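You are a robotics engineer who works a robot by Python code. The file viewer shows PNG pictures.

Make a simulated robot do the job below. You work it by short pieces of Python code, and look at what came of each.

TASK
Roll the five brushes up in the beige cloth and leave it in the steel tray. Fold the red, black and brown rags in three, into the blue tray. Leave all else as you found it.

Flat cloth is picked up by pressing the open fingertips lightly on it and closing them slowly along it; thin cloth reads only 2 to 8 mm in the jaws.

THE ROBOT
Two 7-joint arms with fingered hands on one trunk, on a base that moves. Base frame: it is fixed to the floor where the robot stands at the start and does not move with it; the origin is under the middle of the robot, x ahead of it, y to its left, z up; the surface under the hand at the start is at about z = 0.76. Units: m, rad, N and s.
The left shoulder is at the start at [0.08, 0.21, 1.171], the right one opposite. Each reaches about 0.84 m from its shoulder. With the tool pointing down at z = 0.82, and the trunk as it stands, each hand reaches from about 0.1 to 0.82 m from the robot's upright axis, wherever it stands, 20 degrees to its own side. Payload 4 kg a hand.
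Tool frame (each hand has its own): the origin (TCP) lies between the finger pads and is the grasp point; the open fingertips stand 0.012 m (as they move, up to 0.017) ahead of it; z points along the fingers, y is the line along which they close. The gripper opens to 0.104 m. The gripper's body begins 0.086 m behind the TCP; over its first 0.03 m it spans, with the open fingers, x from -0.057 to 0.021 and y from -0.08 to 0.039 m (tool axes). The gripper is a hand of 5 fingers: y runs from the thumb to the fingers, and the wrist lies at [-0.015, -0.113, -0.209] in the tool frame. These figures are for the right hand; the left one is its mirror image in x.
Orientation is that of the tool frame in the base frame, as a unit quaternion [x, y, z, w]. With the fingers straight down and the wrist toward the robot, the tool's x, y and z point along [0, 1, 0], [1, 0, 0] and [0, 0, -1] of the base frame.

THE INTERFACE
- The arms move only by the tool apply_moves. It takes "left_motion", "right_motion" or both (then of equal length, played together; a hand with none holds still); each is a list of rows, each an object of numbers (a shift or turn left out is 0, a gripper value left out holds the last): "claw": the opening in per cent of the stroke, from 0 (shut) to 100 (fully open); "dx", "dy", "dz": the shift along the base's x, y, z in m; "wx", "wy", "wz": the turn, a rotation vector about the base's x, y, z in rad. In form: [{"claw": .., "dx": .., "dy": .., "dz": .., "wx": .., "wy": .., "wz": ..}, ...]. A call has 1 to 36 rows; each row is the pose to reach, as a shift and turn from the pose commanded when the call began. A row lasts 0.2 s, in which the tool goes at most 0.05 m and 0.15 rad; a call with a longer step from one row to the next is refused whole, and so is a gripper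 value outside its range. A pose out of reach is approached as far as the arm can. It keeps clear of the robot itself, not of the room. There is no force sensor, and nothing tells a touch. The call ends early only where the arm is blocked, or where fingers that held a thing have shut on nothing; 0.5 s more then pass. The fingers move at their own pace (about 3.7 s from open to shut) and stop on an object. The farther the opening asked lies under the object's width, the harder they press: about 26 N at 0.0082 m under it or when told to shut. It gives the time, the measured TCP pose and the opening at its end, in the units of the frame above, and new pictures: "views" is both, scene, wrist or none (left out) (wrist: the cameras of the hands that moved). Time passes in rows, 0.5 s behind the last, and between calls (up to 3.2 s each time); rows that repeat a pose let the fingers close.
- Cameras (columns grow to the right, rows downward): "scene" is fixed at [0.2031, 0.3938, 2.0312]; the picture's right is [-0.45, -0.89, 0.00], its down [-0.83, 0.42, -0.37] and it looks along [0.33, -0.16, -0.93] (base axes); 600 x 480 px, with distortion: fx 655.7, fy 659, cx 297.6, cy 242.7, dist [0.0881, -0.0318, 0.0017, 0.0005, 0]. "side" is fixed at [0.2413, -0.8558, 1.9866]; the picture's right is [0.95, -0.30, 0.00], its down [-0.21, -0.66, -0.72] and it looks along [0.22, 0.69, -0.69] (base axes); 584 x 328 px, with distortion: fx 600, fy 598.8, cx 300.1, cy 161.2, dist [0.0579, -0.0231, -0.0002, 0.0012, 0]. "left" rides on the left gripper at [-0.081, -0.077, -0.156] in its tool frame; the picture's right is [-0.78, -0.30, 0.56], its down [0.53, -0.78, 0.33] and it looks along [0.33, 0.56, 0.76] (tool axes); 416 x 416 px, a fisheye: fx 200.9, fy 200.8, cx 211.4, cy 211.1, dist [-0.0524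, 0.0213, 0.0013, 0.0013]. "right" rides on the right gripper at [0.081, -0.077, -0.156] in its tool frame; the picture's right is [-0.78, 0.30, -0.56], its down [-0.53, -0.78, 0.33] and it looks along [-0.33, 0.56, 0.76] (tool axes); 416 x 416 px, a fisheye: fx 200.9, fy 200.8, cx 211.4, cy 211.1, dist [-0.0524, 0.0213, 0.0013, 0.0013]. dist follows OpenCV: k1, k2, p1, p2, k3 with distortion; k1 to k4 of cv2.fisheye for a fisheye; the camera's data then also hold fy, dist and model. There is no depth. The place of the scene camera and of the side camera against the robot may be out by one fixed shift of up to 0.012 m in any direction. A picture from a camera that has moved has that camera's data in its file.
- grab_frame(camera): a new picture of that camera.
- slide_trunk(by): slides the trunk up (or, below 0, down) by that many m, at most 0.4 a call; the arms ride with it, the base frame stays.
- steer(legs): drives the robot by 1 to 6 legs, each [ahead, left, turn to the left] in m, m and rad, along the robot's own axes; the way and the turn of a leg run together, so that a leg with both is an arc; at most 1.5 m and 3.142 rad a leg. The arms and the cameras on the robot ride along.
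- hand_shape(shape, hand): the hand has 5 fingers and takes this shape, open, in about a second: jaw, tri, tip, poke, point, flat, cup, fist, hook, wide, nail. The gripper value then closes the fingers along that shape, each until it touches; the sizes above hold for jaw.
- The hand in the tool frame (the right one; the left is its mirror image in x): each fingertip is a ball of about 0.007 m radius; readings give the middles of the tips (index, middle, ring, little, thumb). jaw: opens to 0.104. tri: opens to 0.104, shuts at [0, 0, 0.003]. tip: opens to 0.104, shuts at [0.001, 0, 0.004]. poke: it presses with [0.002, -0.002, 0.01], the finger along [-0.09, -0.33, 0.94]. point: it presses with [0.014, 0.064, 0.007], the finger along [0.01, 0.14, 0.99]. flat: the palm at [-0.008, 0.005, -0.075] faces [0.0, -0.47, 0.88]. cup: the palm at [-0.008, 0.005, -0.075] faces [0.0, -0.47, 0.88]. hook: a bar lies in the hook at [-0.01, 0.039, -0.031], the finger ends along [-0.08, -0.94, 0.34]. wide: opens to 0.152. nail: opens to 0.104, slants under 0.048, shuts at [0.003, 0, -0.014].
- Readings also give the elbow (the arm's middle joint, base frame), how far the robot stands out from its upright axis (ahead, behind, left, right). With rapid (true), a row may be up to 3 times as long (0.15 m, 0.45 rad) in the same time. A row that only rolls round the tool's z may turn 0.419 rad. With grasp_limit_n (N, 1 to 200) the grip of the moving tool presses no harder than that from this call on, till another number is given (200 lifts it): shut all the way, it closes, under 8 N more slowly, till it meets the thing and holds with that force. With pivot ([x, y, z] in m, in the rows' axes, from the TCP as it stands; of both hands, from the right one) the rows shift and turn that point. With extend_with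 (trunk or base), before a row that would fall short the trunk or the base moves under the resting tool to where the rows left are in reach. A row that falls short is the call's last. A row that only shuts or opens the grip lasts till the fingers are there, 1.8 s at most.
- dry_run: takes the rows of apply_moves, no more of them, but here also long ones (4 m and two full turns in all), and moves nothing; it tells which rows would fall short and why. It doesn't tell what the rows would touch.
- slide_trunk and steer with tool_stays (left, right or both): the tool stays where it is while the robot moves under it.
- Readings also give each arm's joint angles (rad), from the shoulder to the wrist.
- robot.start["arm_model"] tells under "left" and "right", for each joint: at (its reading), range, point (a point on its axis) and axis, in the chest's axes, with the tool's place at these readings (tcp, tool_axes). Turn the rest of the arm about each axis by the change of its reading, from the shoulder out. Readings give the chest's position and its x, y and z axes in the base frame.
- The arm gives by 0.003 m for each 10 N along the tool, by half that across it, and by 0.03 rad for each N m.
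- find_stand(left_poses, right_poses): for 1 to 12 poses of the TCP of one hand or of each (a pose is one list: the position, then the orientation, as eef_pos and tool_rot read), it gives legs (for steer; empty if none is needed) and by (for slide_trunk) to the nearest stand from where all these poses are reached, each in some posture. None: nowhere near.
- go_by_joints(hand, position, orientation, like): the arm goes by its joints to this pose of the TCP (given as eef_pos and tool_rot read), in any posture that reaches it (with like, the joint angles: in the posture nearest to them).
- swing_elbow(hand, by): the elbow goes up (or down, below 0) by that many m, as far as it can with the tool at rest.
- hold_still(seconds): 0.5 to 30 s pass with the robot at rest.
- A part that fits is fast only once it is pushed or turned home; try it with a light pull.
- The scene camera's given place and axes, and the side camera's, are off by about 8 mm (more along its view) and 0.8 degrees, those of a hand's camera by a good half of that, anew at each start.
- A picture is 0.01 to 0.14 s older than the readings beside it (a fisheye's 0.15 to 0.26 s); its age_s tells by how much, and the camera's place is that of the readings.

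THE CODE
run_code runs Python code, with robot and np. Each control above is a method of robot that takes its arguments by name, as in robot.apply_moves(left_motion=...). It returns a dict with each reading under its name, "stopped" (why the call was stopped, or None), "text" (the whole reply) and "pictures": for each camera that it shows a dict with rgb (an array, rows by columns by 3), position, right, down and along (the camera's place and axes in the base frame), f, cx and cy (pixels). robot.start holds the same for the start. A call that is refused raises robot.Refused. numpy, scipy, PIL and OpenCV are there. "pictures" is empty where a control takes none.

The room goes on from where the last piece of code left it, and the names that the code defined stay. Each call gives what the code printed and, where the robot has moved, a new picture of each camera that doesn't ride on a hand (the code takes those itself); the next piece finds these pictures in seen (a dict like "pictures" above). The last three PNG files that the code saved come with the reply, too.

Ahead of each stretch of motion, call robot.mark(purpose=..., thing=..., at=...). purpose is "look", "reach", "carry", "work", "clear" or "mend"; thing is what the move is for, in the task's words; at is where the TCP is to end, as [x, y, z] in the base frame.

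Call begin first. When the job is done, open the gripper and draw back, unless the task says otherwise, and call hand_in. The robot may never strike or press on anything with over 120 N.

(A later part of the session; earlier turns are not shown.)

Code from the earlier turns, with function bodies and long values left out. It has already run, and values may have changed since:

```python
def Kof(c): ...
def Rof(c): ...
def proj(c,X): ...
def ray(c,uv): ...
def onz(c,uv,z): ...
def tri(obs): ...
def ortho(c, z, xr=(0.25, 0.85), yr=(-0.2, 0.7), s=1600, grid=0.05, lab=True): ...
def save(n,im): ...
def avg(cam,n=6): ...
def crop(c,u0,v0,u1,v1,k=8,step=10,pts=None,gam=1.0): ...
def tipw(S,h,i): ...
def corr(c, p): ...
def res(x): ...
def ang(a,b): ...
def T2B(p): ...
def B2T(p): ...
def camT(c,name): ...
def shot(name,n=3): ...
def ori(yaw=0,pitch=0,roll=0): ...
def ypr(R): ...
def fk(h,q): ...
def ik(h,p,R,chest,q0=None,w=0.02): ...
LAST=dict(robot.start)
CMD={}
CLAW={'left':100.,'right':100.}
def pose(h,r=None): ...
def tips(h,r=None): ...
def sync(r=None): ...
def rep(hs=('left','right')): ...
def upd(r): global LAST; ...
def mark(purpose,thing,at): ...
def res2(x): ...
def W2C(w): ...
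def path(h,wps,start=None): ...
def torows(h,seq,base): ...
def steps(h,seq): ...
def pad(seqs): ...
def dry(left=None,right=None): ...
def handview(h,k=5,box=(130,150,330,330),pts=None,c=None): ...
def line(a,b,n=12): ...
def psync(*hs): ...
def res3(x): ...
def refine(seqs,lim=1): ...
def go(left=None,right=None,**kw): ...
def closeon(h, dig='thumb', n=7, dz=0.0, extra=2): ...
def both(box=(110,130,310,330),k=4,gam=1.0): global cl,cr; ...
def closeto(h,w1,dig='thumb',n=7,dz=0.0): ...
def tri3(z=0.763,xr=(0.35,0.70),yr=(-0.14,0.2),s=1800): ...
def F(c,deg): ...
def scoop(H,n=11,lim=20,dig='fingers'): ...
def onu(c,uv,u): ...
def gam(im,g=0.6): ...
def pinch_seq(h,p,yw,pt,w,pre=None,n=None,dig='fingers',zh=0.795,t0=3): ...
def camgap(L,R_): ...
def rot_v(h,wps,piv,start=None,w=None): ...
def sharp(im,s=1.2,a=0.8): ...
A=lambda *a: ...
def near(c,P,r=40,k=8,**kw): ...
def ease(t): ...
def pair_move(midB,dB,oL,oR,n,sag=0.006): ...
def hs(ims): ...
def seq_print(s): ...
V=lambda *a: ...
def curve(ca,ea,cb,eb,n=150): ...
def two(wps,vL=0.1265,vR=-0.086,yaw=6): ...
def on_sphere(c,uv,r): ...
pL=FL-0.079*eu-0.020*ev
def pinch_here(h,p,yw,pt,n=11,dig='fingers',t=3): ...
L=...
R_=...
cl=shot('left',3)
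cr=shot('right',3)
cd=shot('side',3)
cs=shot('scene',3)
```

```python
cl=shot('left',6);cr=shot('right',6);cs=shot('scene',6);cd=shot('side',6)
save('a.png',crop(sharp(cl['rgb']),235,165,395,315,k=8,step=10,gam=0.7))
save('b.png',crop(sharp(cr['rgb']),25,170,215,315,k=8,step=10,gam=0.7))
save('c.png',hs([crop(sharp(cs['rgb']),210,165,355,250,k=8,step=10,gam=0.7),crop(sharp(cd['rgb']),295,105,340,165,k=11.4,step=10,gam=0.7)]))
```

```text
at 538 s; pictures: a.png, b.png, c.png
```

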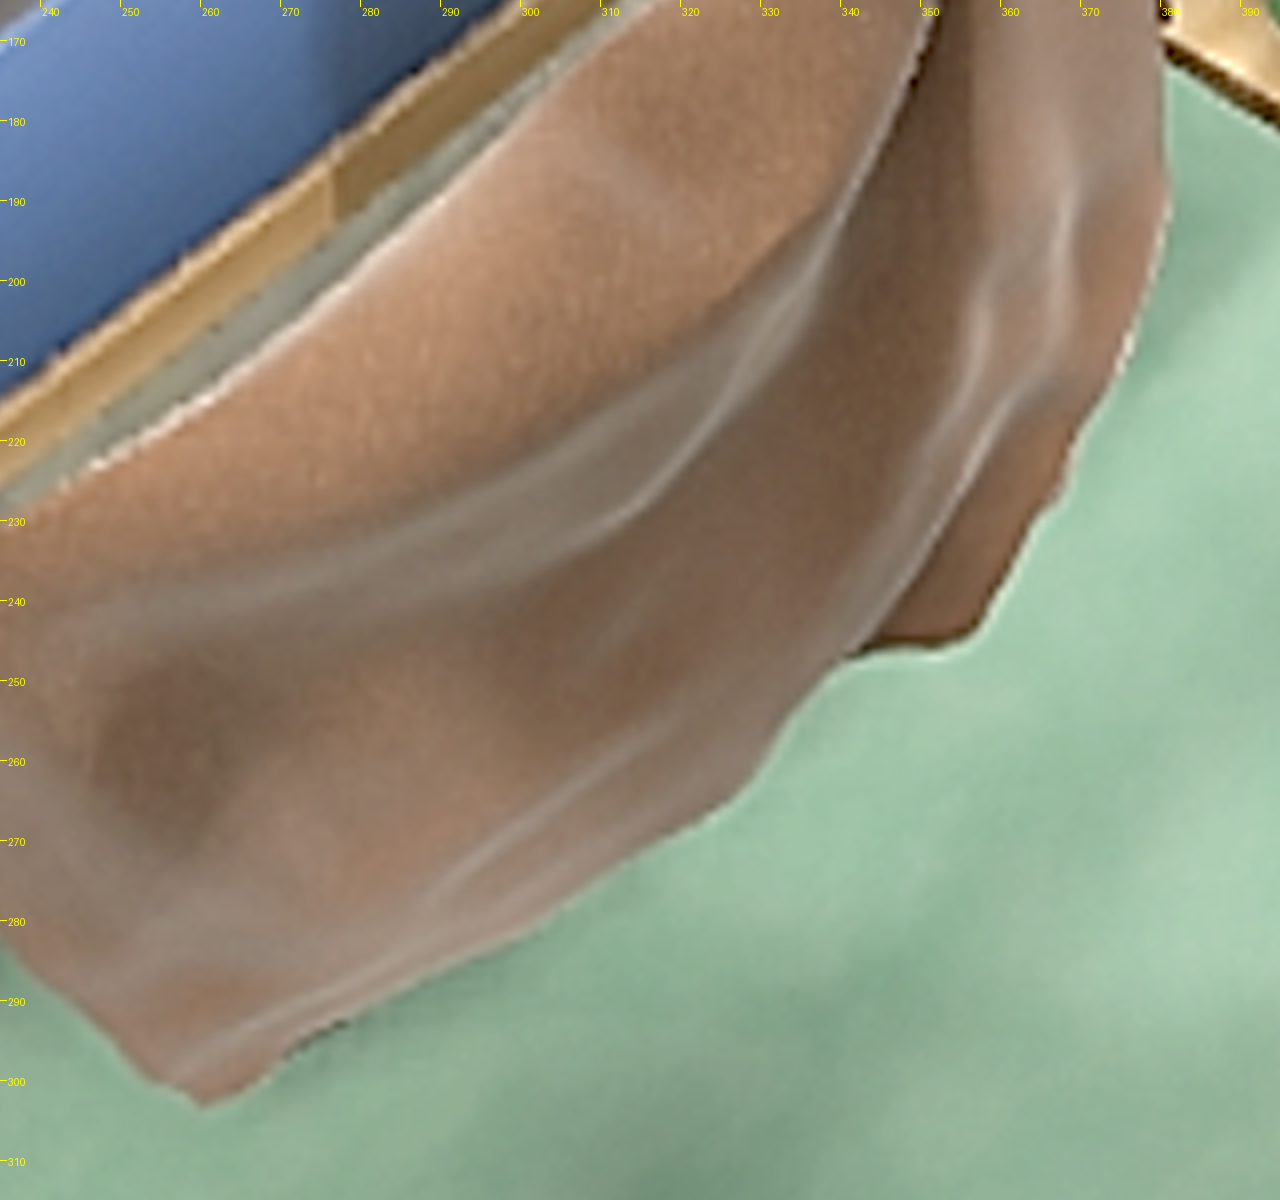

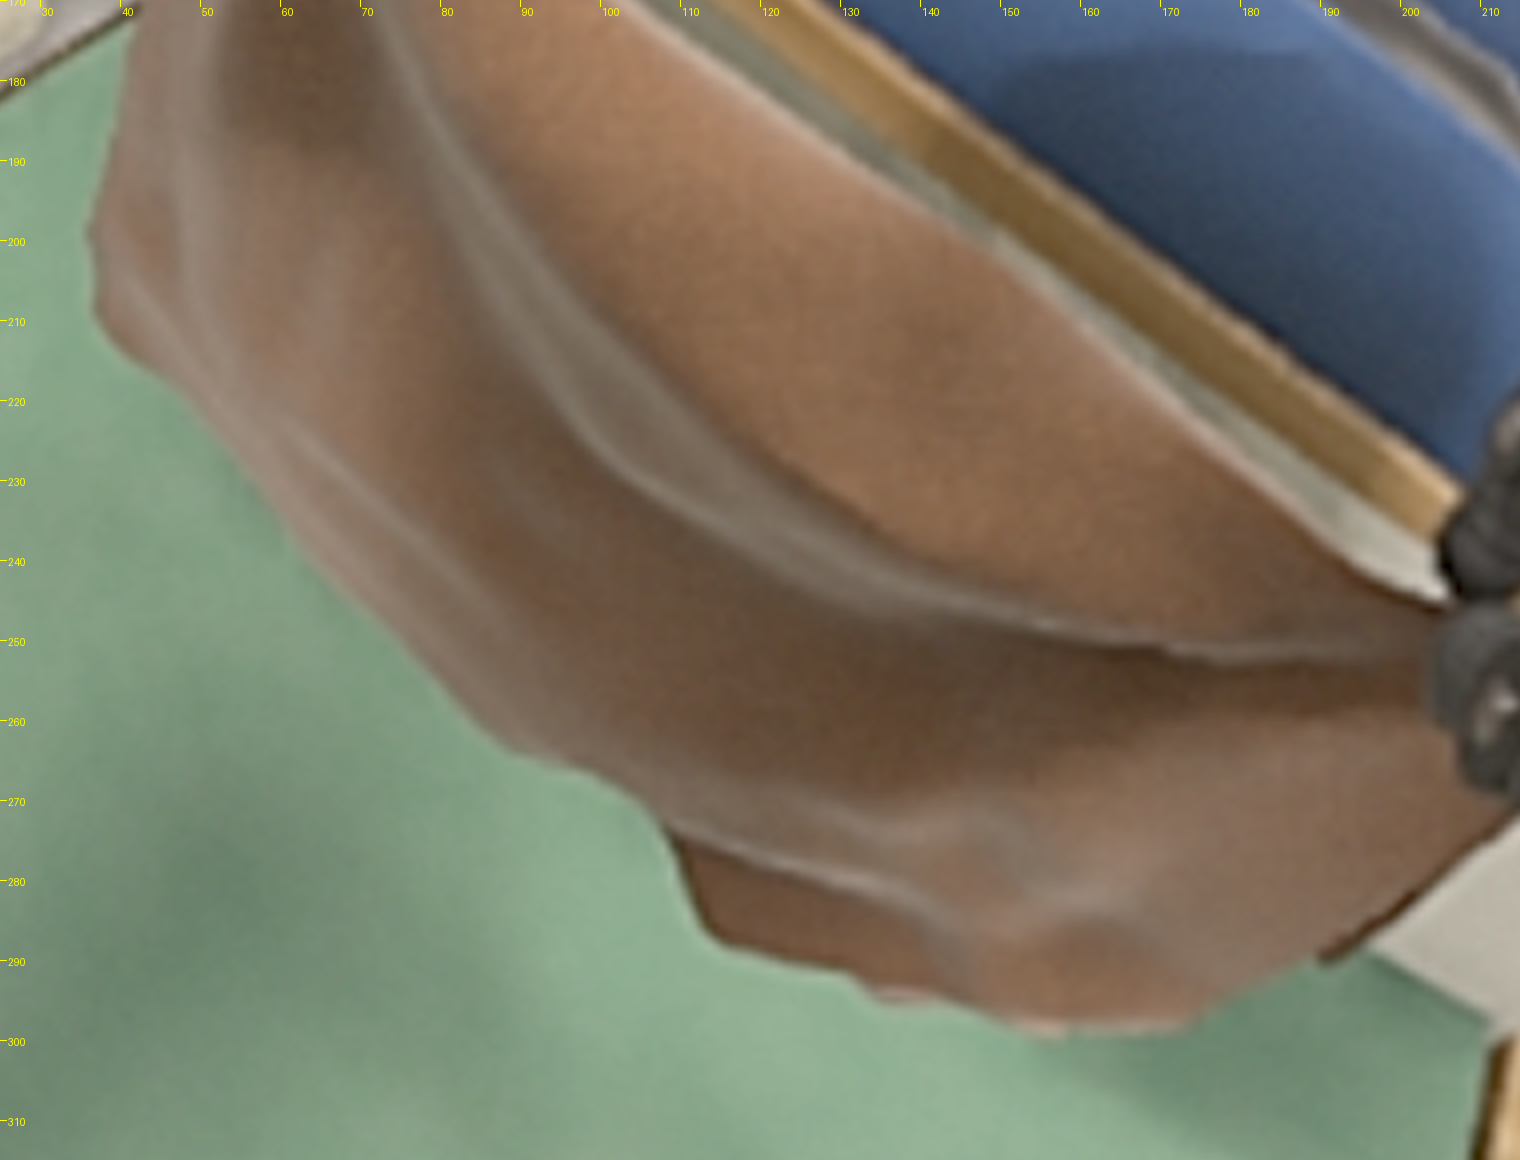

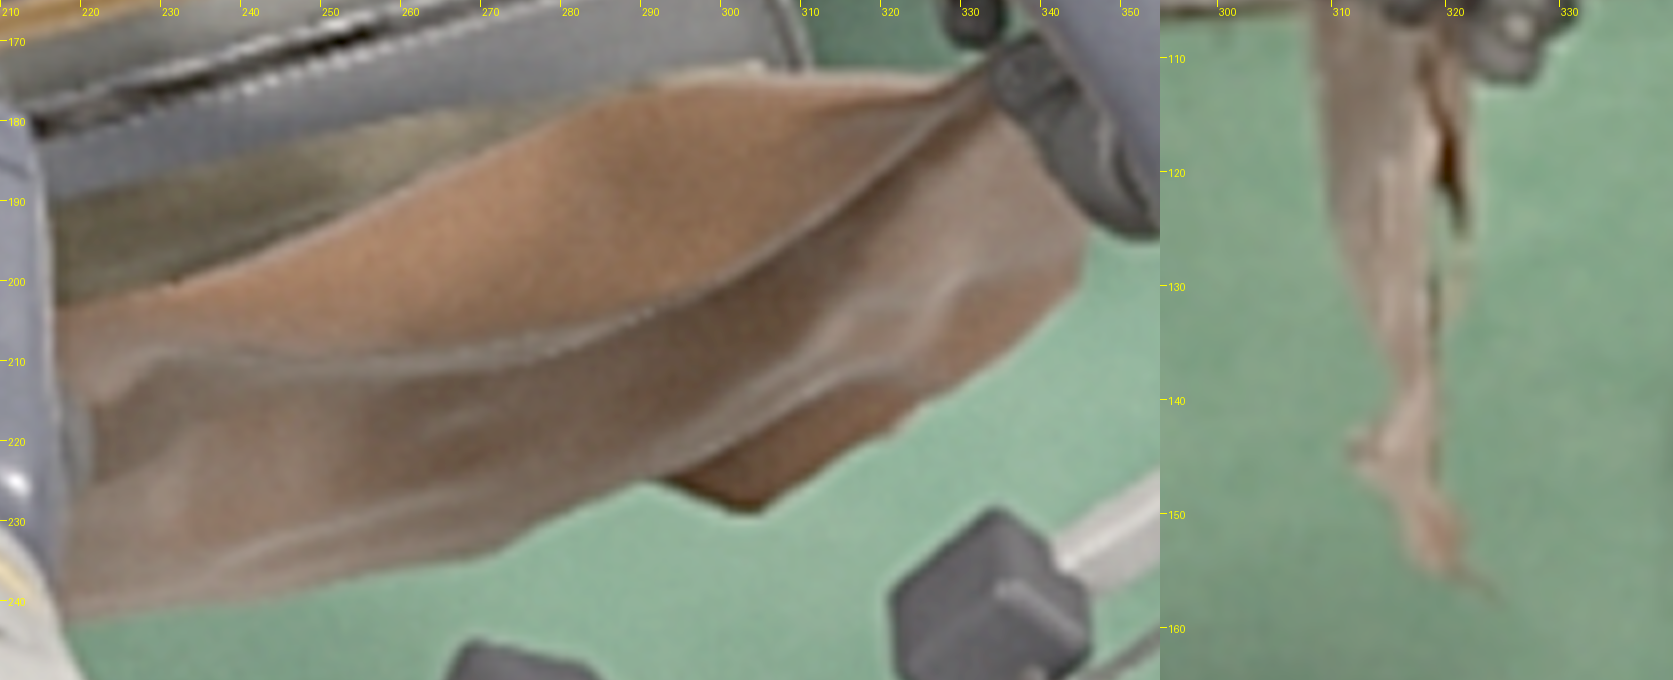

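```python
for n,o in [('LL',[(cl,A(260.5,303)),(cr,A(37.5,211))]),('LL up',[(cl,A(252,299)),(cr,A(36,199))]),('mid',[(cl,A(328,264)),(cr,A(88,263.5)),(cs,A(271,234))]),('notch',[(cl,A(340.5,247.5)),(cr,A(107.5,272.5)),(cs,A(290.5,224.8))]),
 ('piece',[(cl,A(356,245)),(cr,A(114.5,287.5)),(cs,A(303.5,229))]),('bump',[(cl,A(367.5,227)),(cr,A(135,295.3)),(cs,A(321,219.5))]),('r1',[(cl,A(376,210)),(cr,A(157,299.5)),(cs,A(335,209.5))]),('r2',[(cl,A(381.3,191)),(cr,A(173,298.5)),(cs,A(345,200))])]:
    X,e=tri(o);print(n,np.round(X,4),e,'cd',np.round(proj(cd,X[None])[0],1))
print('flap corner',tri([(cr,A(190,290.5)),(cd,A(321.3,134))]))
print('top mid',curve(cl,[(262,214),(285,195),(303,177)],cr,[(88,158),(105,171),(125,186),(148,201),(170,220),(190,238)]))
```

```text
LL [0.5786 0.158  0.9585] [0.0004, 0.0004] cd [311.  102.1]
LL up [0.5726 0.1557 0.9972] [0.0006, 0.0006] cd [309.   91.4]
mid [0.5671 0.0243 0.9627] [0.001, 0.0006, 0.0005] cd [313.7 134. ]
notch [ 0.5727 -0.0105  0.9688] [0.0016, 0.0009, 0.0021] cd [318.  141.2]
piece [ 0.5582 -0.0321  0.9675] [0.0009, 0.0008, 0.0002] cd [313.4 148. ]
bump [ 0.5632 -0.0654  0.9767] [0.0003, 0.0005, 0.0004] cd [317.4 154.4]
r1 [ 0.5693 -0.0941  0.99  ] [0.0017, 0.0028, 0.0015] cd [321.8 158.4]
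r2 [ 0.5662 -0.1072  1.0251] [0.0012, 0.0012, 0.0001] cd [321.7 151.6]
flap corner (array([ 0.5625, -0.1051,  1.0763]), [0.0025, 0.0025])
(262, 214) [173.2 222.9] [0.0924 0.0342 1.5471] [0.0001, 0.0001]
(285, 195) [174.6 224.1] [-2.5948  0.4743  3.8392] [0.0004, 0.0004]
(303, 177) [ 88. 158.] [0.4963 0.0276 1.2018] [0.0, 0.0]
top mid [[ 0.0924  0.0342  1.5471]
 [-2.5948  0.4743  3.8392]
 [ 0.4963  0.0276  1.2018]]
at 538 s; pictures: none, as the robot has not moved
```

```python
L,R_=two([(4,0.632,1.198,-26,None),(8,0.698,1.232,-30,None),(13,0.745,1.305,-36,None),(18,0.757,1.345,-40,None)],vL=0.1245,vR=-0.0865)
dry(L,R_)
mark('carry','brown rag',L[-1][0])
go(L,R_)
cd=shot('side',3);cs=shot('scene',3);cl=shot('left',3);cr=shot('right',3)
cl=shot('left',3);cr=shot('right',3);cd=shot('side',3);cs=shot('scene',3)
save('a.png',hs([crop(cl,190,110,416,390,k=3.9,step=20,gam=0.8),crop(cr,6,110,232,390,k=3.9,step=20,gam=0.8)]))
save('b.png',hs([near(cd,(0.74,0.03,1.18),60,7,step=10,gam=0.8),near(cs,(0.74,0.03,1.18),110,3.8,step=20,gam=0.8)]))
```

```text
{'left': array([0.029, 0.024]), 'right': array([0.029, 0.024])} 18
every row is in reach
left fingertips at the last pose, as now bent (base frame): [[0.828, 0.275, 1.349], [0.832, 0.291, 1.348], [0.833, 0.309, 1.349], [0.831, 0.325, 1.359], [0.817, 0.284, 1.342]]
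right fingertips at the last pose, as now bent (base frame): [[0.794, 0.081, 1.349], [0.79, 0.064, 1.348], [0.785, 0.048, 1.348], [0.777, 0.033, 1.359], [0.779, 0.078, 1.342]]
left [0.758  0.124  1.3441] ypr [ -5.8 -40.   -0.2] w 0.0081 err [ 1.  -0.5 -0.9] q [ 0.16  1.19 -0.48  1.46  0.16 -1.22  0.37] elb [0.4  0.28 1.19]
right [ 0.7574 -0.0868  1.345 ] ypr [  6.  -40.1  -0. ] w 0.0043 err [ 0.4 -0.3 -0. ] q [-0.04  1.13 -0.18  1.45  0.03 -1.22  0.14] elb [ 0.39 -0.18  1.17]
wall 20s clock 542.3
at 545 s; pictures: scene, side, a.png, b.png
```

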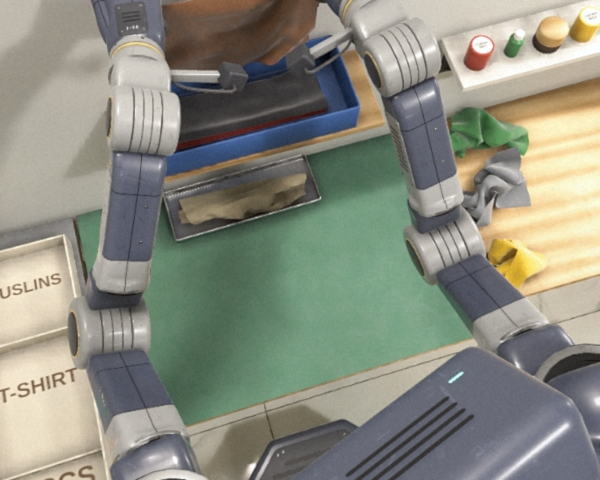

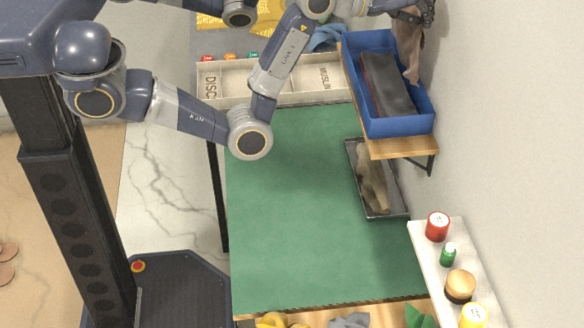

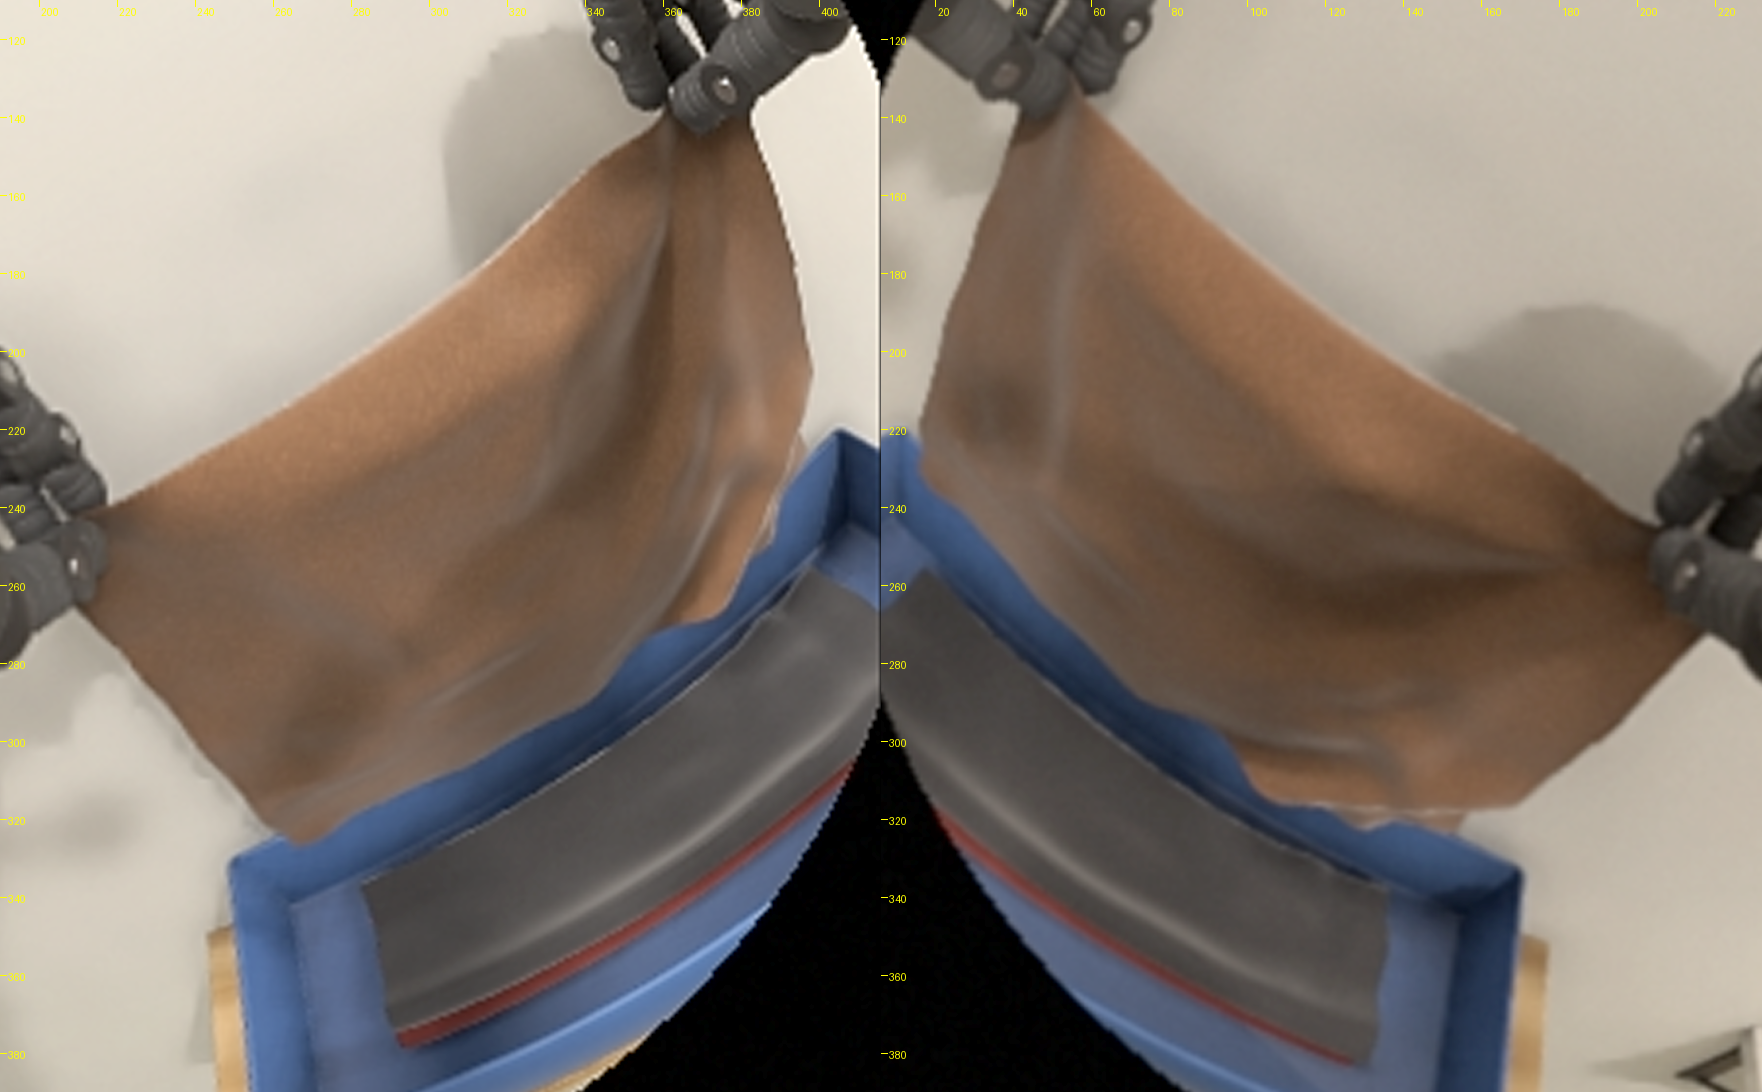

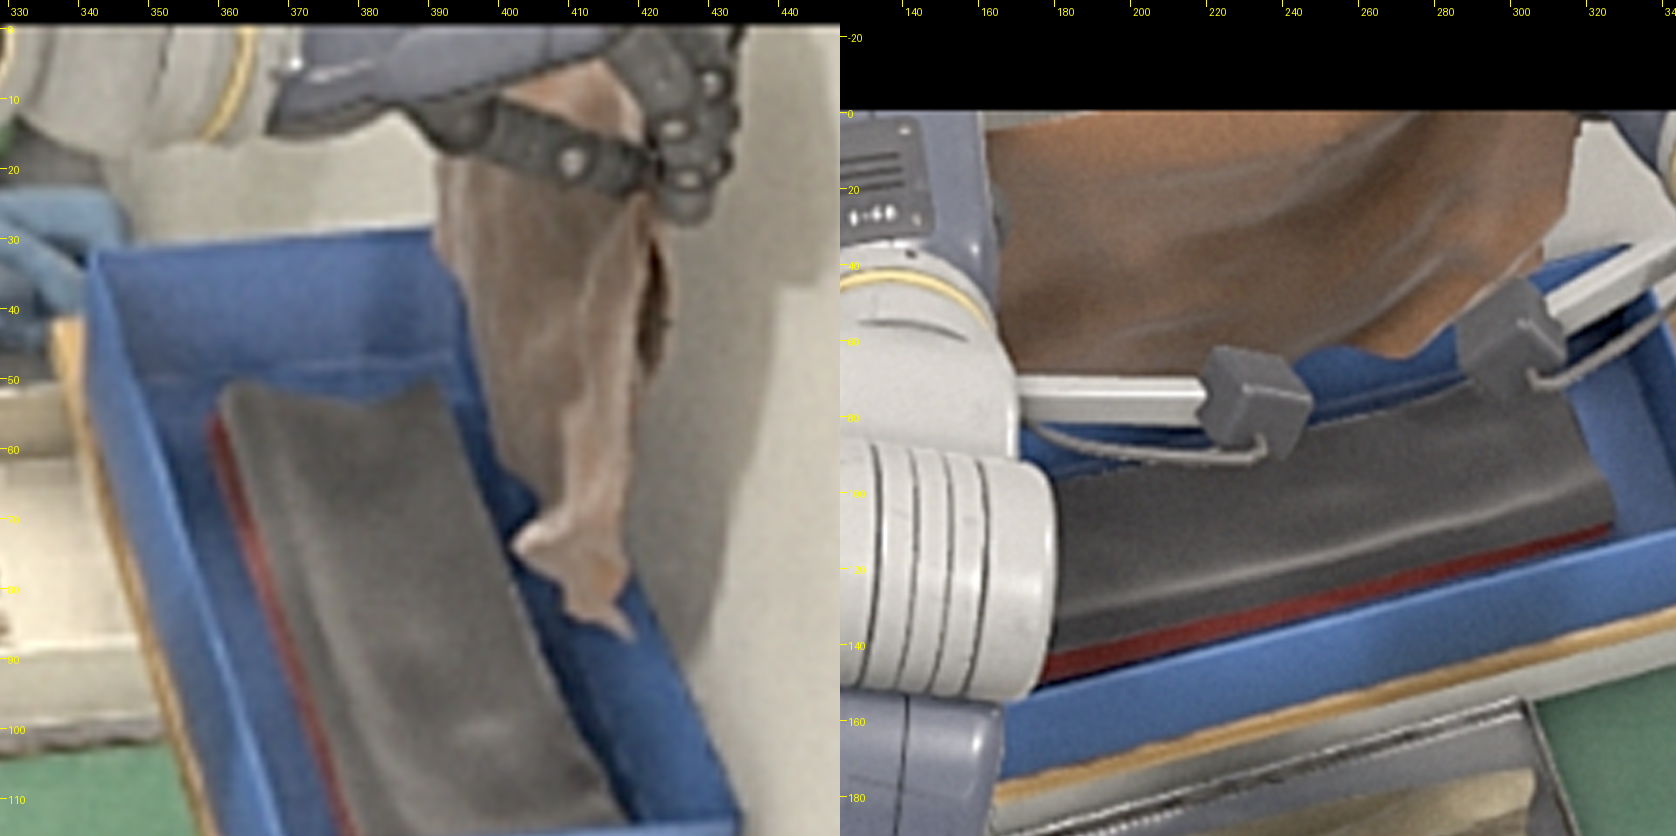

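```python
cl=shot('left',5);cr=shot('right',5);cd=shot('side',5);cs=shot('scene',3)
save('a.png',hs([crop(sharp(cl['rgb']),325,190,410,300,k=8,step=10,gam=0.75),crop(sharp(cr['rgb']),60,265,200,345,k=8,step=10,gam=0.75)]))
for n,o in [('LL',[(cl,A(267,326.5)),(cr,A(17,232))]),('mid',[(cl,A(342,290)),(cr,A(74,290)),(cd,A(400,63))]),('piece',[(cl,A(375,267)),(cr,A(103,314.5)),(cd,A(402,73.5)),(cs,A(272,64.5))]),('r2',[(cl,A(398.3,205)),(cr,A(169.5,316))]),('tip',[(cl,A(396.5,226)),(cr,A(154,323)),(cd,A(419.3,87.3))])]:
    X,e=tri(o);print(n,np.round(X,4),e,'cd',np.round(proj(cd,X[None])[0],1))
print(LAST['right_grip_width'])
```

```text
LL [0.7774 0.15   1.167 ] [0.001, 0.001] cd [392.   31.4]
mid [0.7673 0.0217 1.1634] [0.0021, 0.0027, 0.0008] cd [400.3  63. ]
piece [ 0.7549 -0.0341  1.1744] [0.0016, 0.0014, 0.0013, 0.0021] cd [401.5  73.8]
r2 [ 0.7667 -0.107   1.2265] [0.0012, 0.0012] cd [418.4  73.7]
tip [ 0.7756 -0.1026  1.1864] [0.0014, 0.0014, 0.0001] cd [419.3  87.3]
0.0043
at 545 s; pictures: a.png
```

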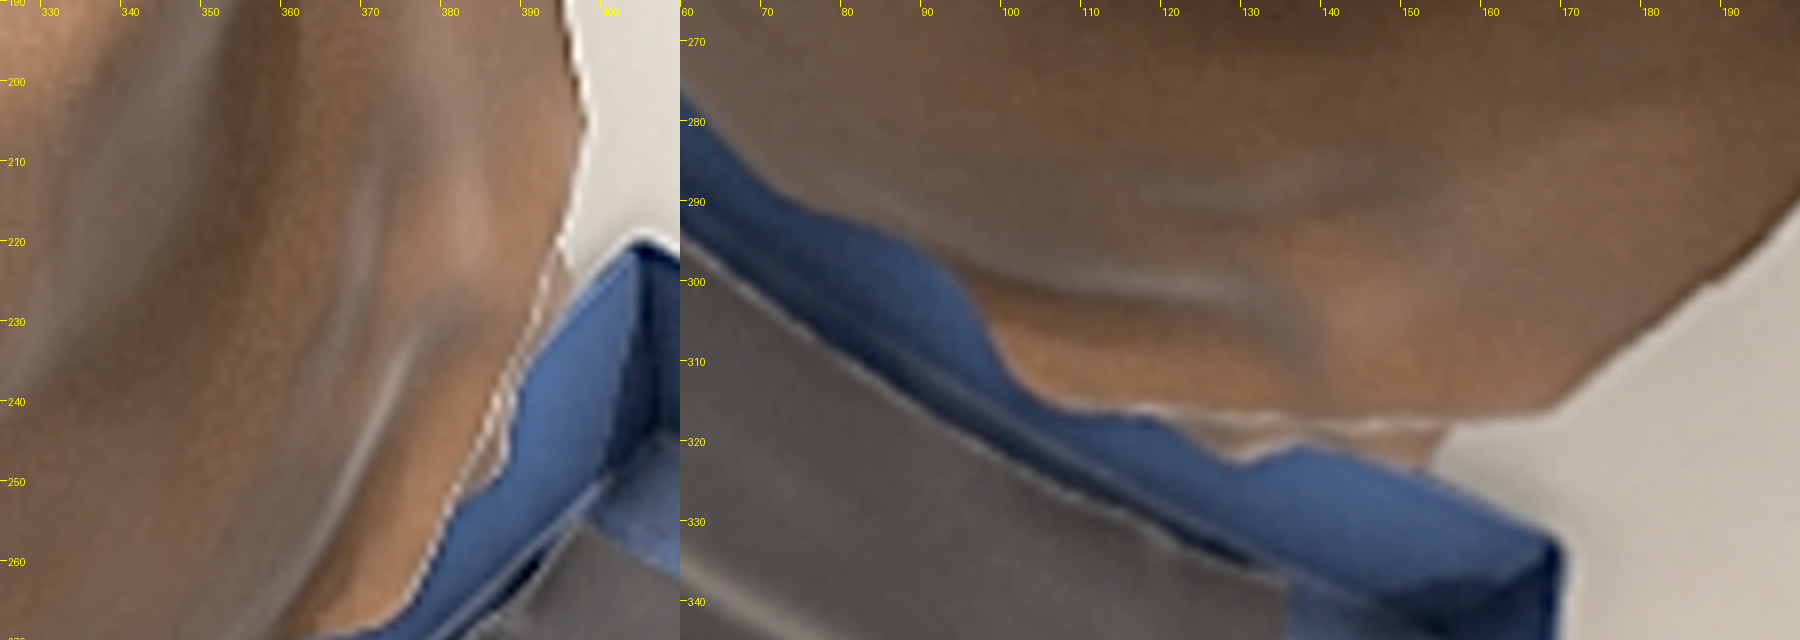

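```python
L,R_=two([(4,0.762,1.297,-37,None),(10,0.697,1.230,-31,None),(14,0.665,1.212,-27,None)],vL=0.1240,vR=-0.0860)
mark('work','brown rag',L[-1][0])
go(L,R_)
cl=shot('left',3);cr=shot('right',3);cd=shot('side',3);cs=shot('scene',3)
save('a.png',hs([crop(cl,170,70,416,340,k=3.6,step=20,gam=0.8),crop(cr,6,70,252,340,k=3.6,step=20,gam=0.8)]))
save('b.png',hs([near(cd,(0.72,0.03,1.15),60,7,step=10,gam=0.8),near(cs,(0.72,0.03,1.15),110,3.8,step=20,gam=0.8)]))
```

```text
left [0.6655 0.1238 1.2117] ypr [ -5.9 -27.   -0.1] w 0.0081 err [ 0.5 -0.2 -0.3] q [ 0.24  0.86 -0.59  1.8   0.12 -1.44  0.41] elb [0.34 0.29 1.11]
right [ 0.6646 -0.0863  1.2118] ypr [  6.2 -27.    0.1] w 0.0043 err [-0.4 -0.3 -0.2] q [-0.02  0.77 -0.23  1.8   0.01 -1.44  0.17] elb [ 0.33 -0.19  1.09]
wall 19s clock 548.4
at 549 s; pictures: scene, side, a.png, b.png
```

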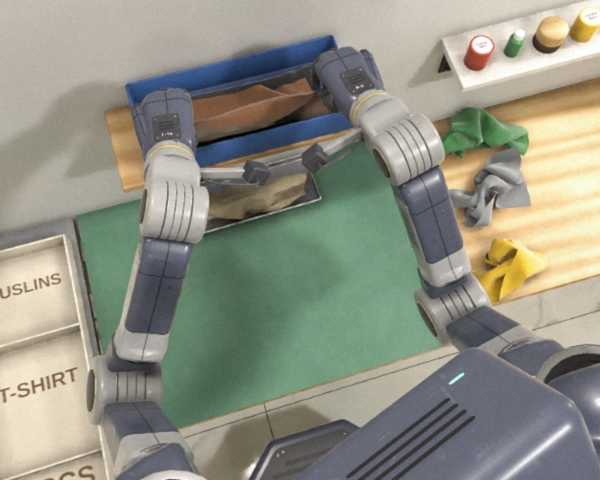

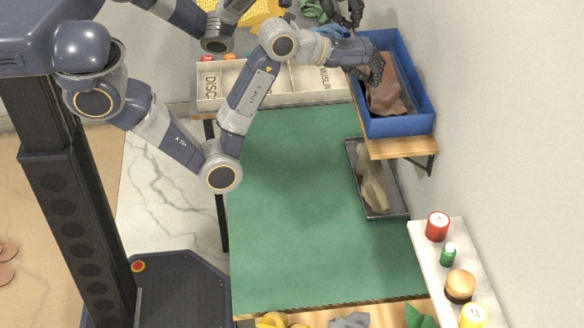

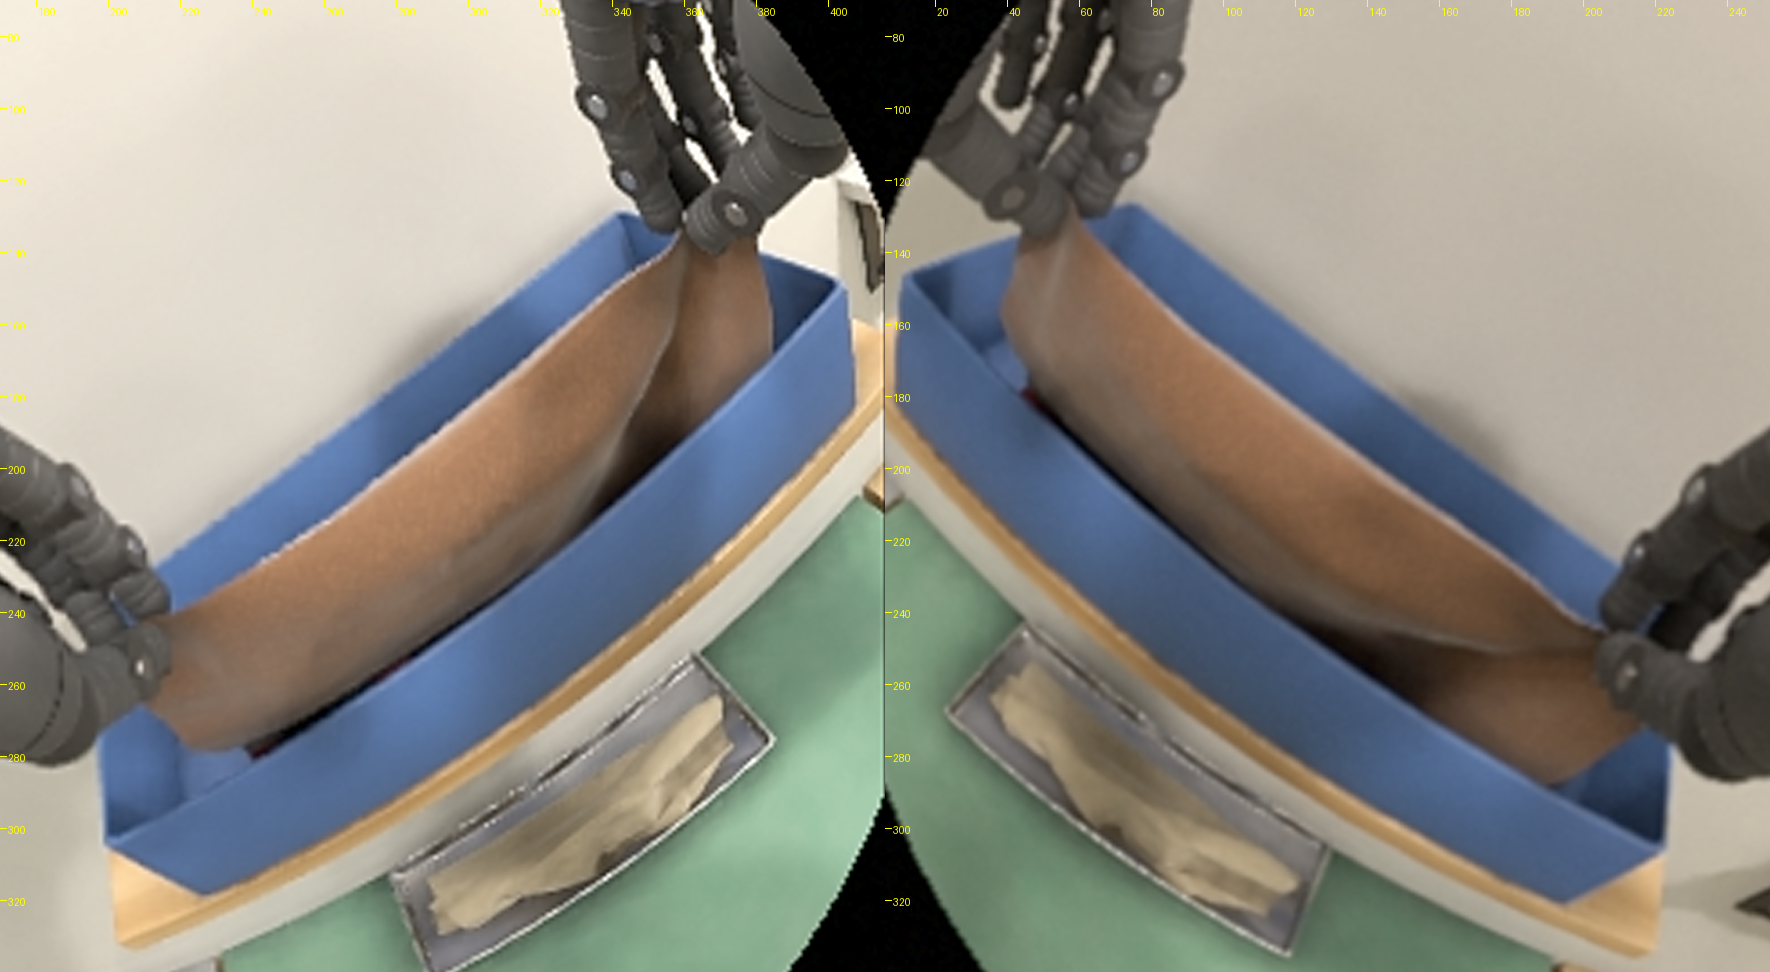

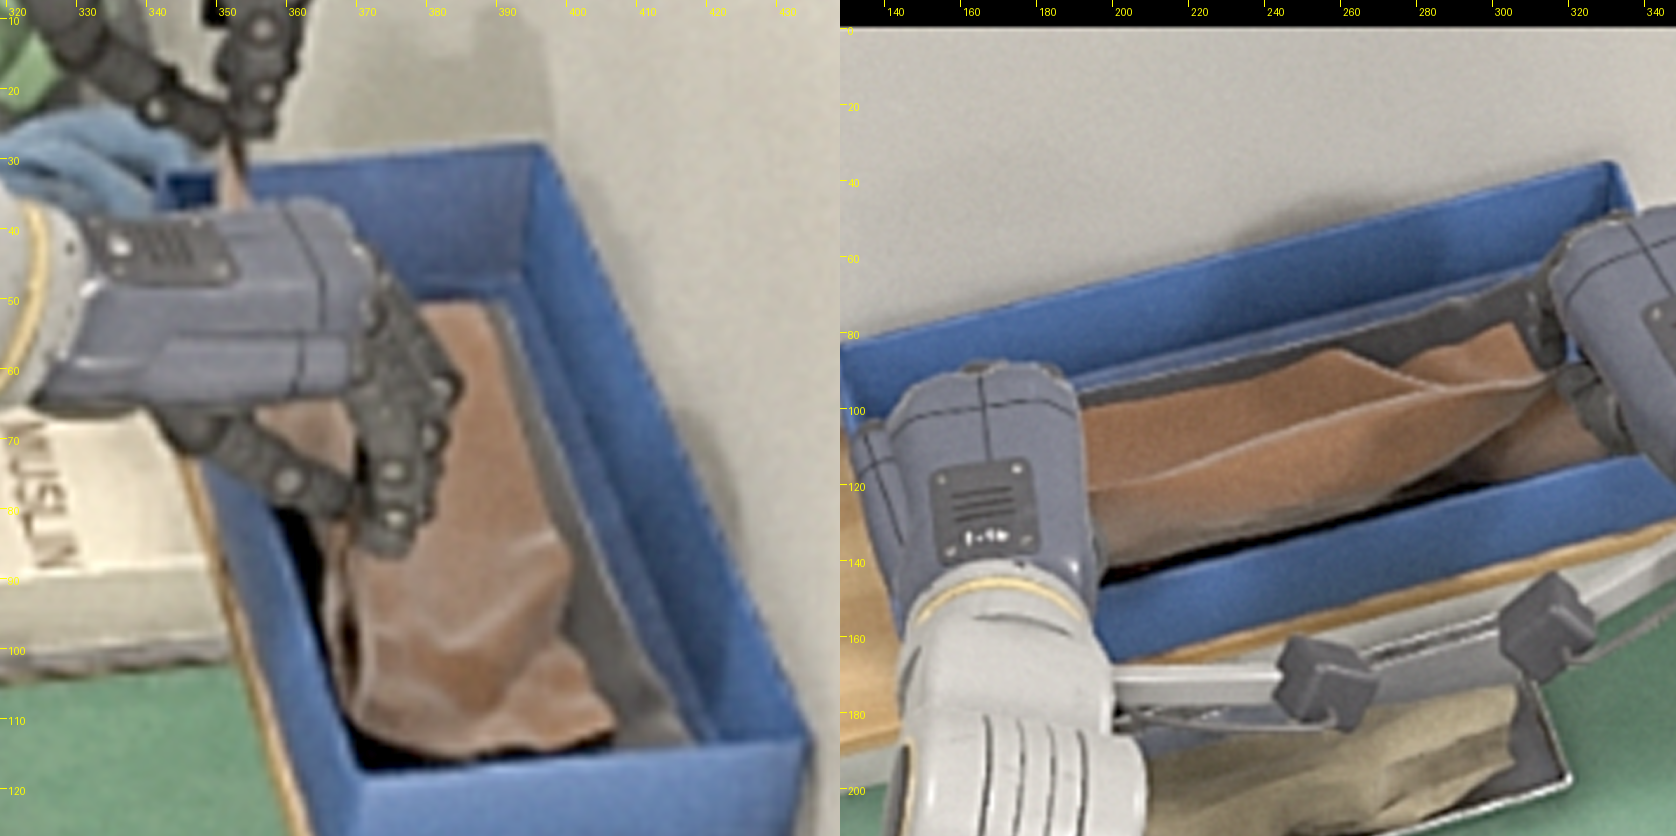

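```python
cd=shot('side',8);cs=shot('scene',8)
save('a.png',hs([crop(sharp(cd['rgb']),345,40,425,125,k=10,step=10,gam=0.8),crop(sharp(cs['rgb']),215,60,335,145,k=9,step=10,gam=0.8)]))
for a,b in [((258,84.5),(400.3,86.5)),((305,77),(407,110.5)),((282,84),(402,100.5)),((271,90.5),(398,99))]:
    print(tri([(cs,A(*a)),(cd,A(*b))]))
```

```text
(array([ 0.7634, -0.0129,  1.1218]), [0.0002, 0.0002])
(array([ 0.76  , -0.0928,  1.1154]), [0.0, 0.0])
(array([ 0.7591, -0.0528,  1.1126]), [0.0003, 0.0003])
(array([ 0.7567, -0.0335,  1.1031]), [0.0017, 0.0017])
at 549 s; pictures: a.png
```

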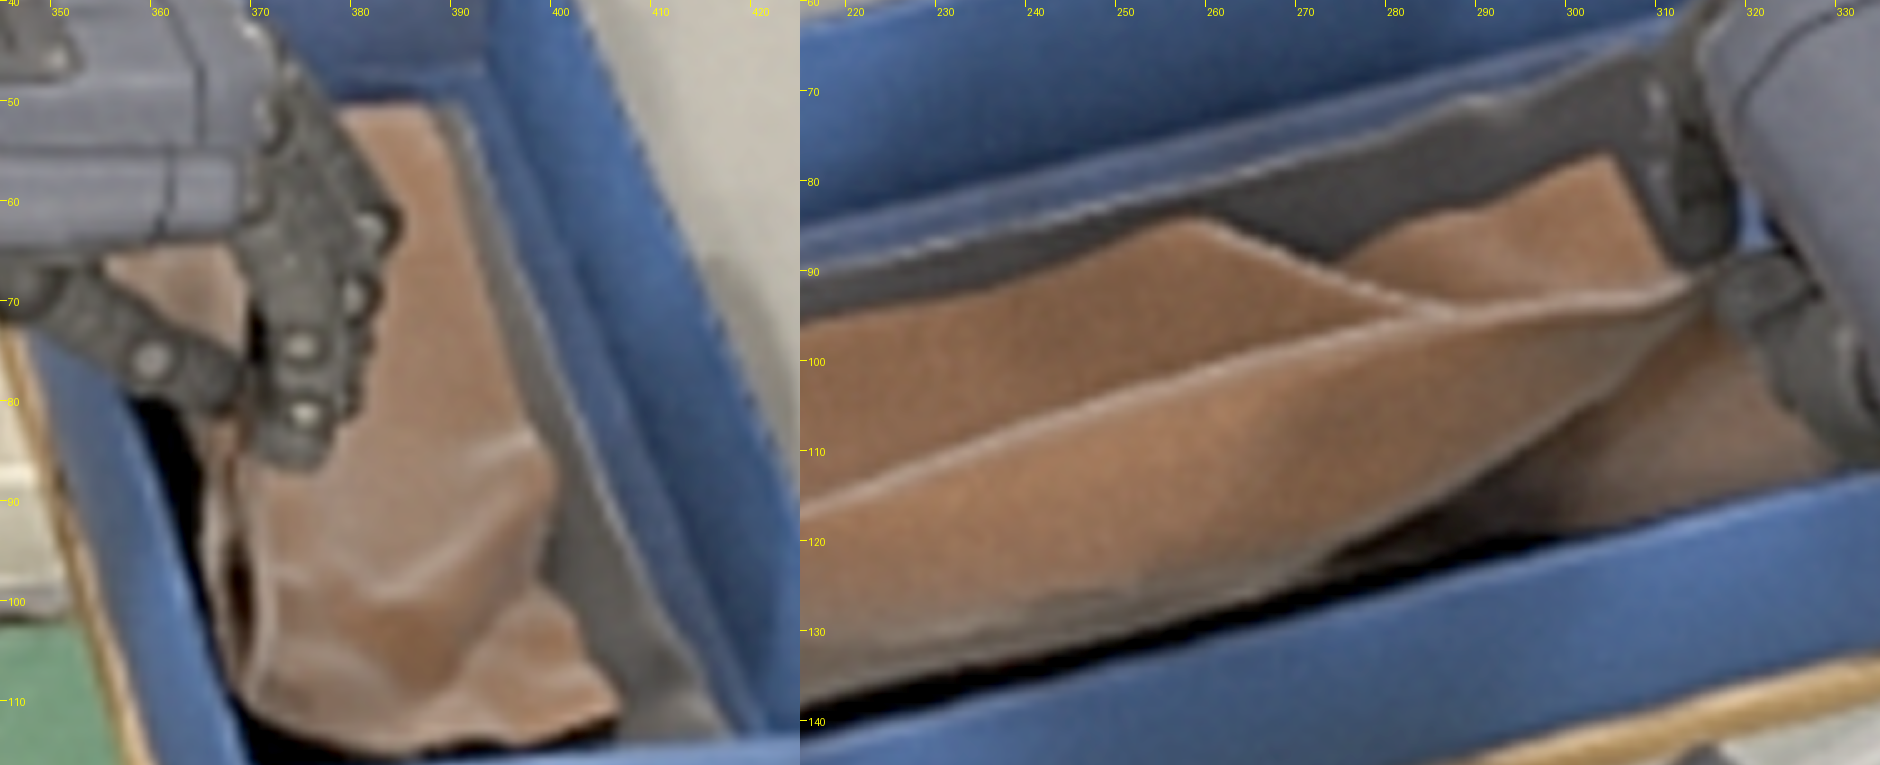

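```python
L=path('left',[(4,(0.692,0.124,1.197),(-6,-27),None),(8,(0.733,0.124,1.168),None,None),(12,(0.757,0.124,1.141),(-6,-26),None)])
R_=path('right',[(4,(0.690,-0.086,1.195),(6,-27),None),(8,(0.728,-0.086,1.166),None,None),(12,(0.751,-0.086,1.139),(6,-26),None)])
mark('work','brown rag',L[-1][0])
go(L,R_)
cl=shot('left',3);cr=shot('right',3);cd=shot('side',3);cs=shot('scene',3)
save('a.png',hs([crop(cl,170,90,416,360,k=3.6,step=20,gam=0.8),crop(cr,6,90,252,360,k=3.6,step=20,gam=0.8)]))
save('b.png',hs([near(cd,(0.72,0.03,1.15),60,7,step=10,gam=0.8),near(cs,(0.72,0.03,1.15),110,3.8,step=20,gam=0.8)]))
```

```text
left [0.7578 0.1239 1.1402] ypr [ -6.  -26.1   0.2] w 0.0077 err [ 0.8 -0.1 -0.8] q [ 0.2   0.86 -0.58  1.39  0.11 -1.06  0.38] elb [0.35 0.28 1.11]
right [ 0.7507 -0.0862  1.1395] ypr [  6.4 -26.3  -0.2] w 0.0043 err [-0.3 -0.2  0.5] q [-0.02  0.78 -0.22  1.42  0.02 -1.08  0.15] elb [ 0.33 -0.19  1.09]
wall 20s clock 551.3
at 551 s; pictures: scene, side, a.png, b.png
```

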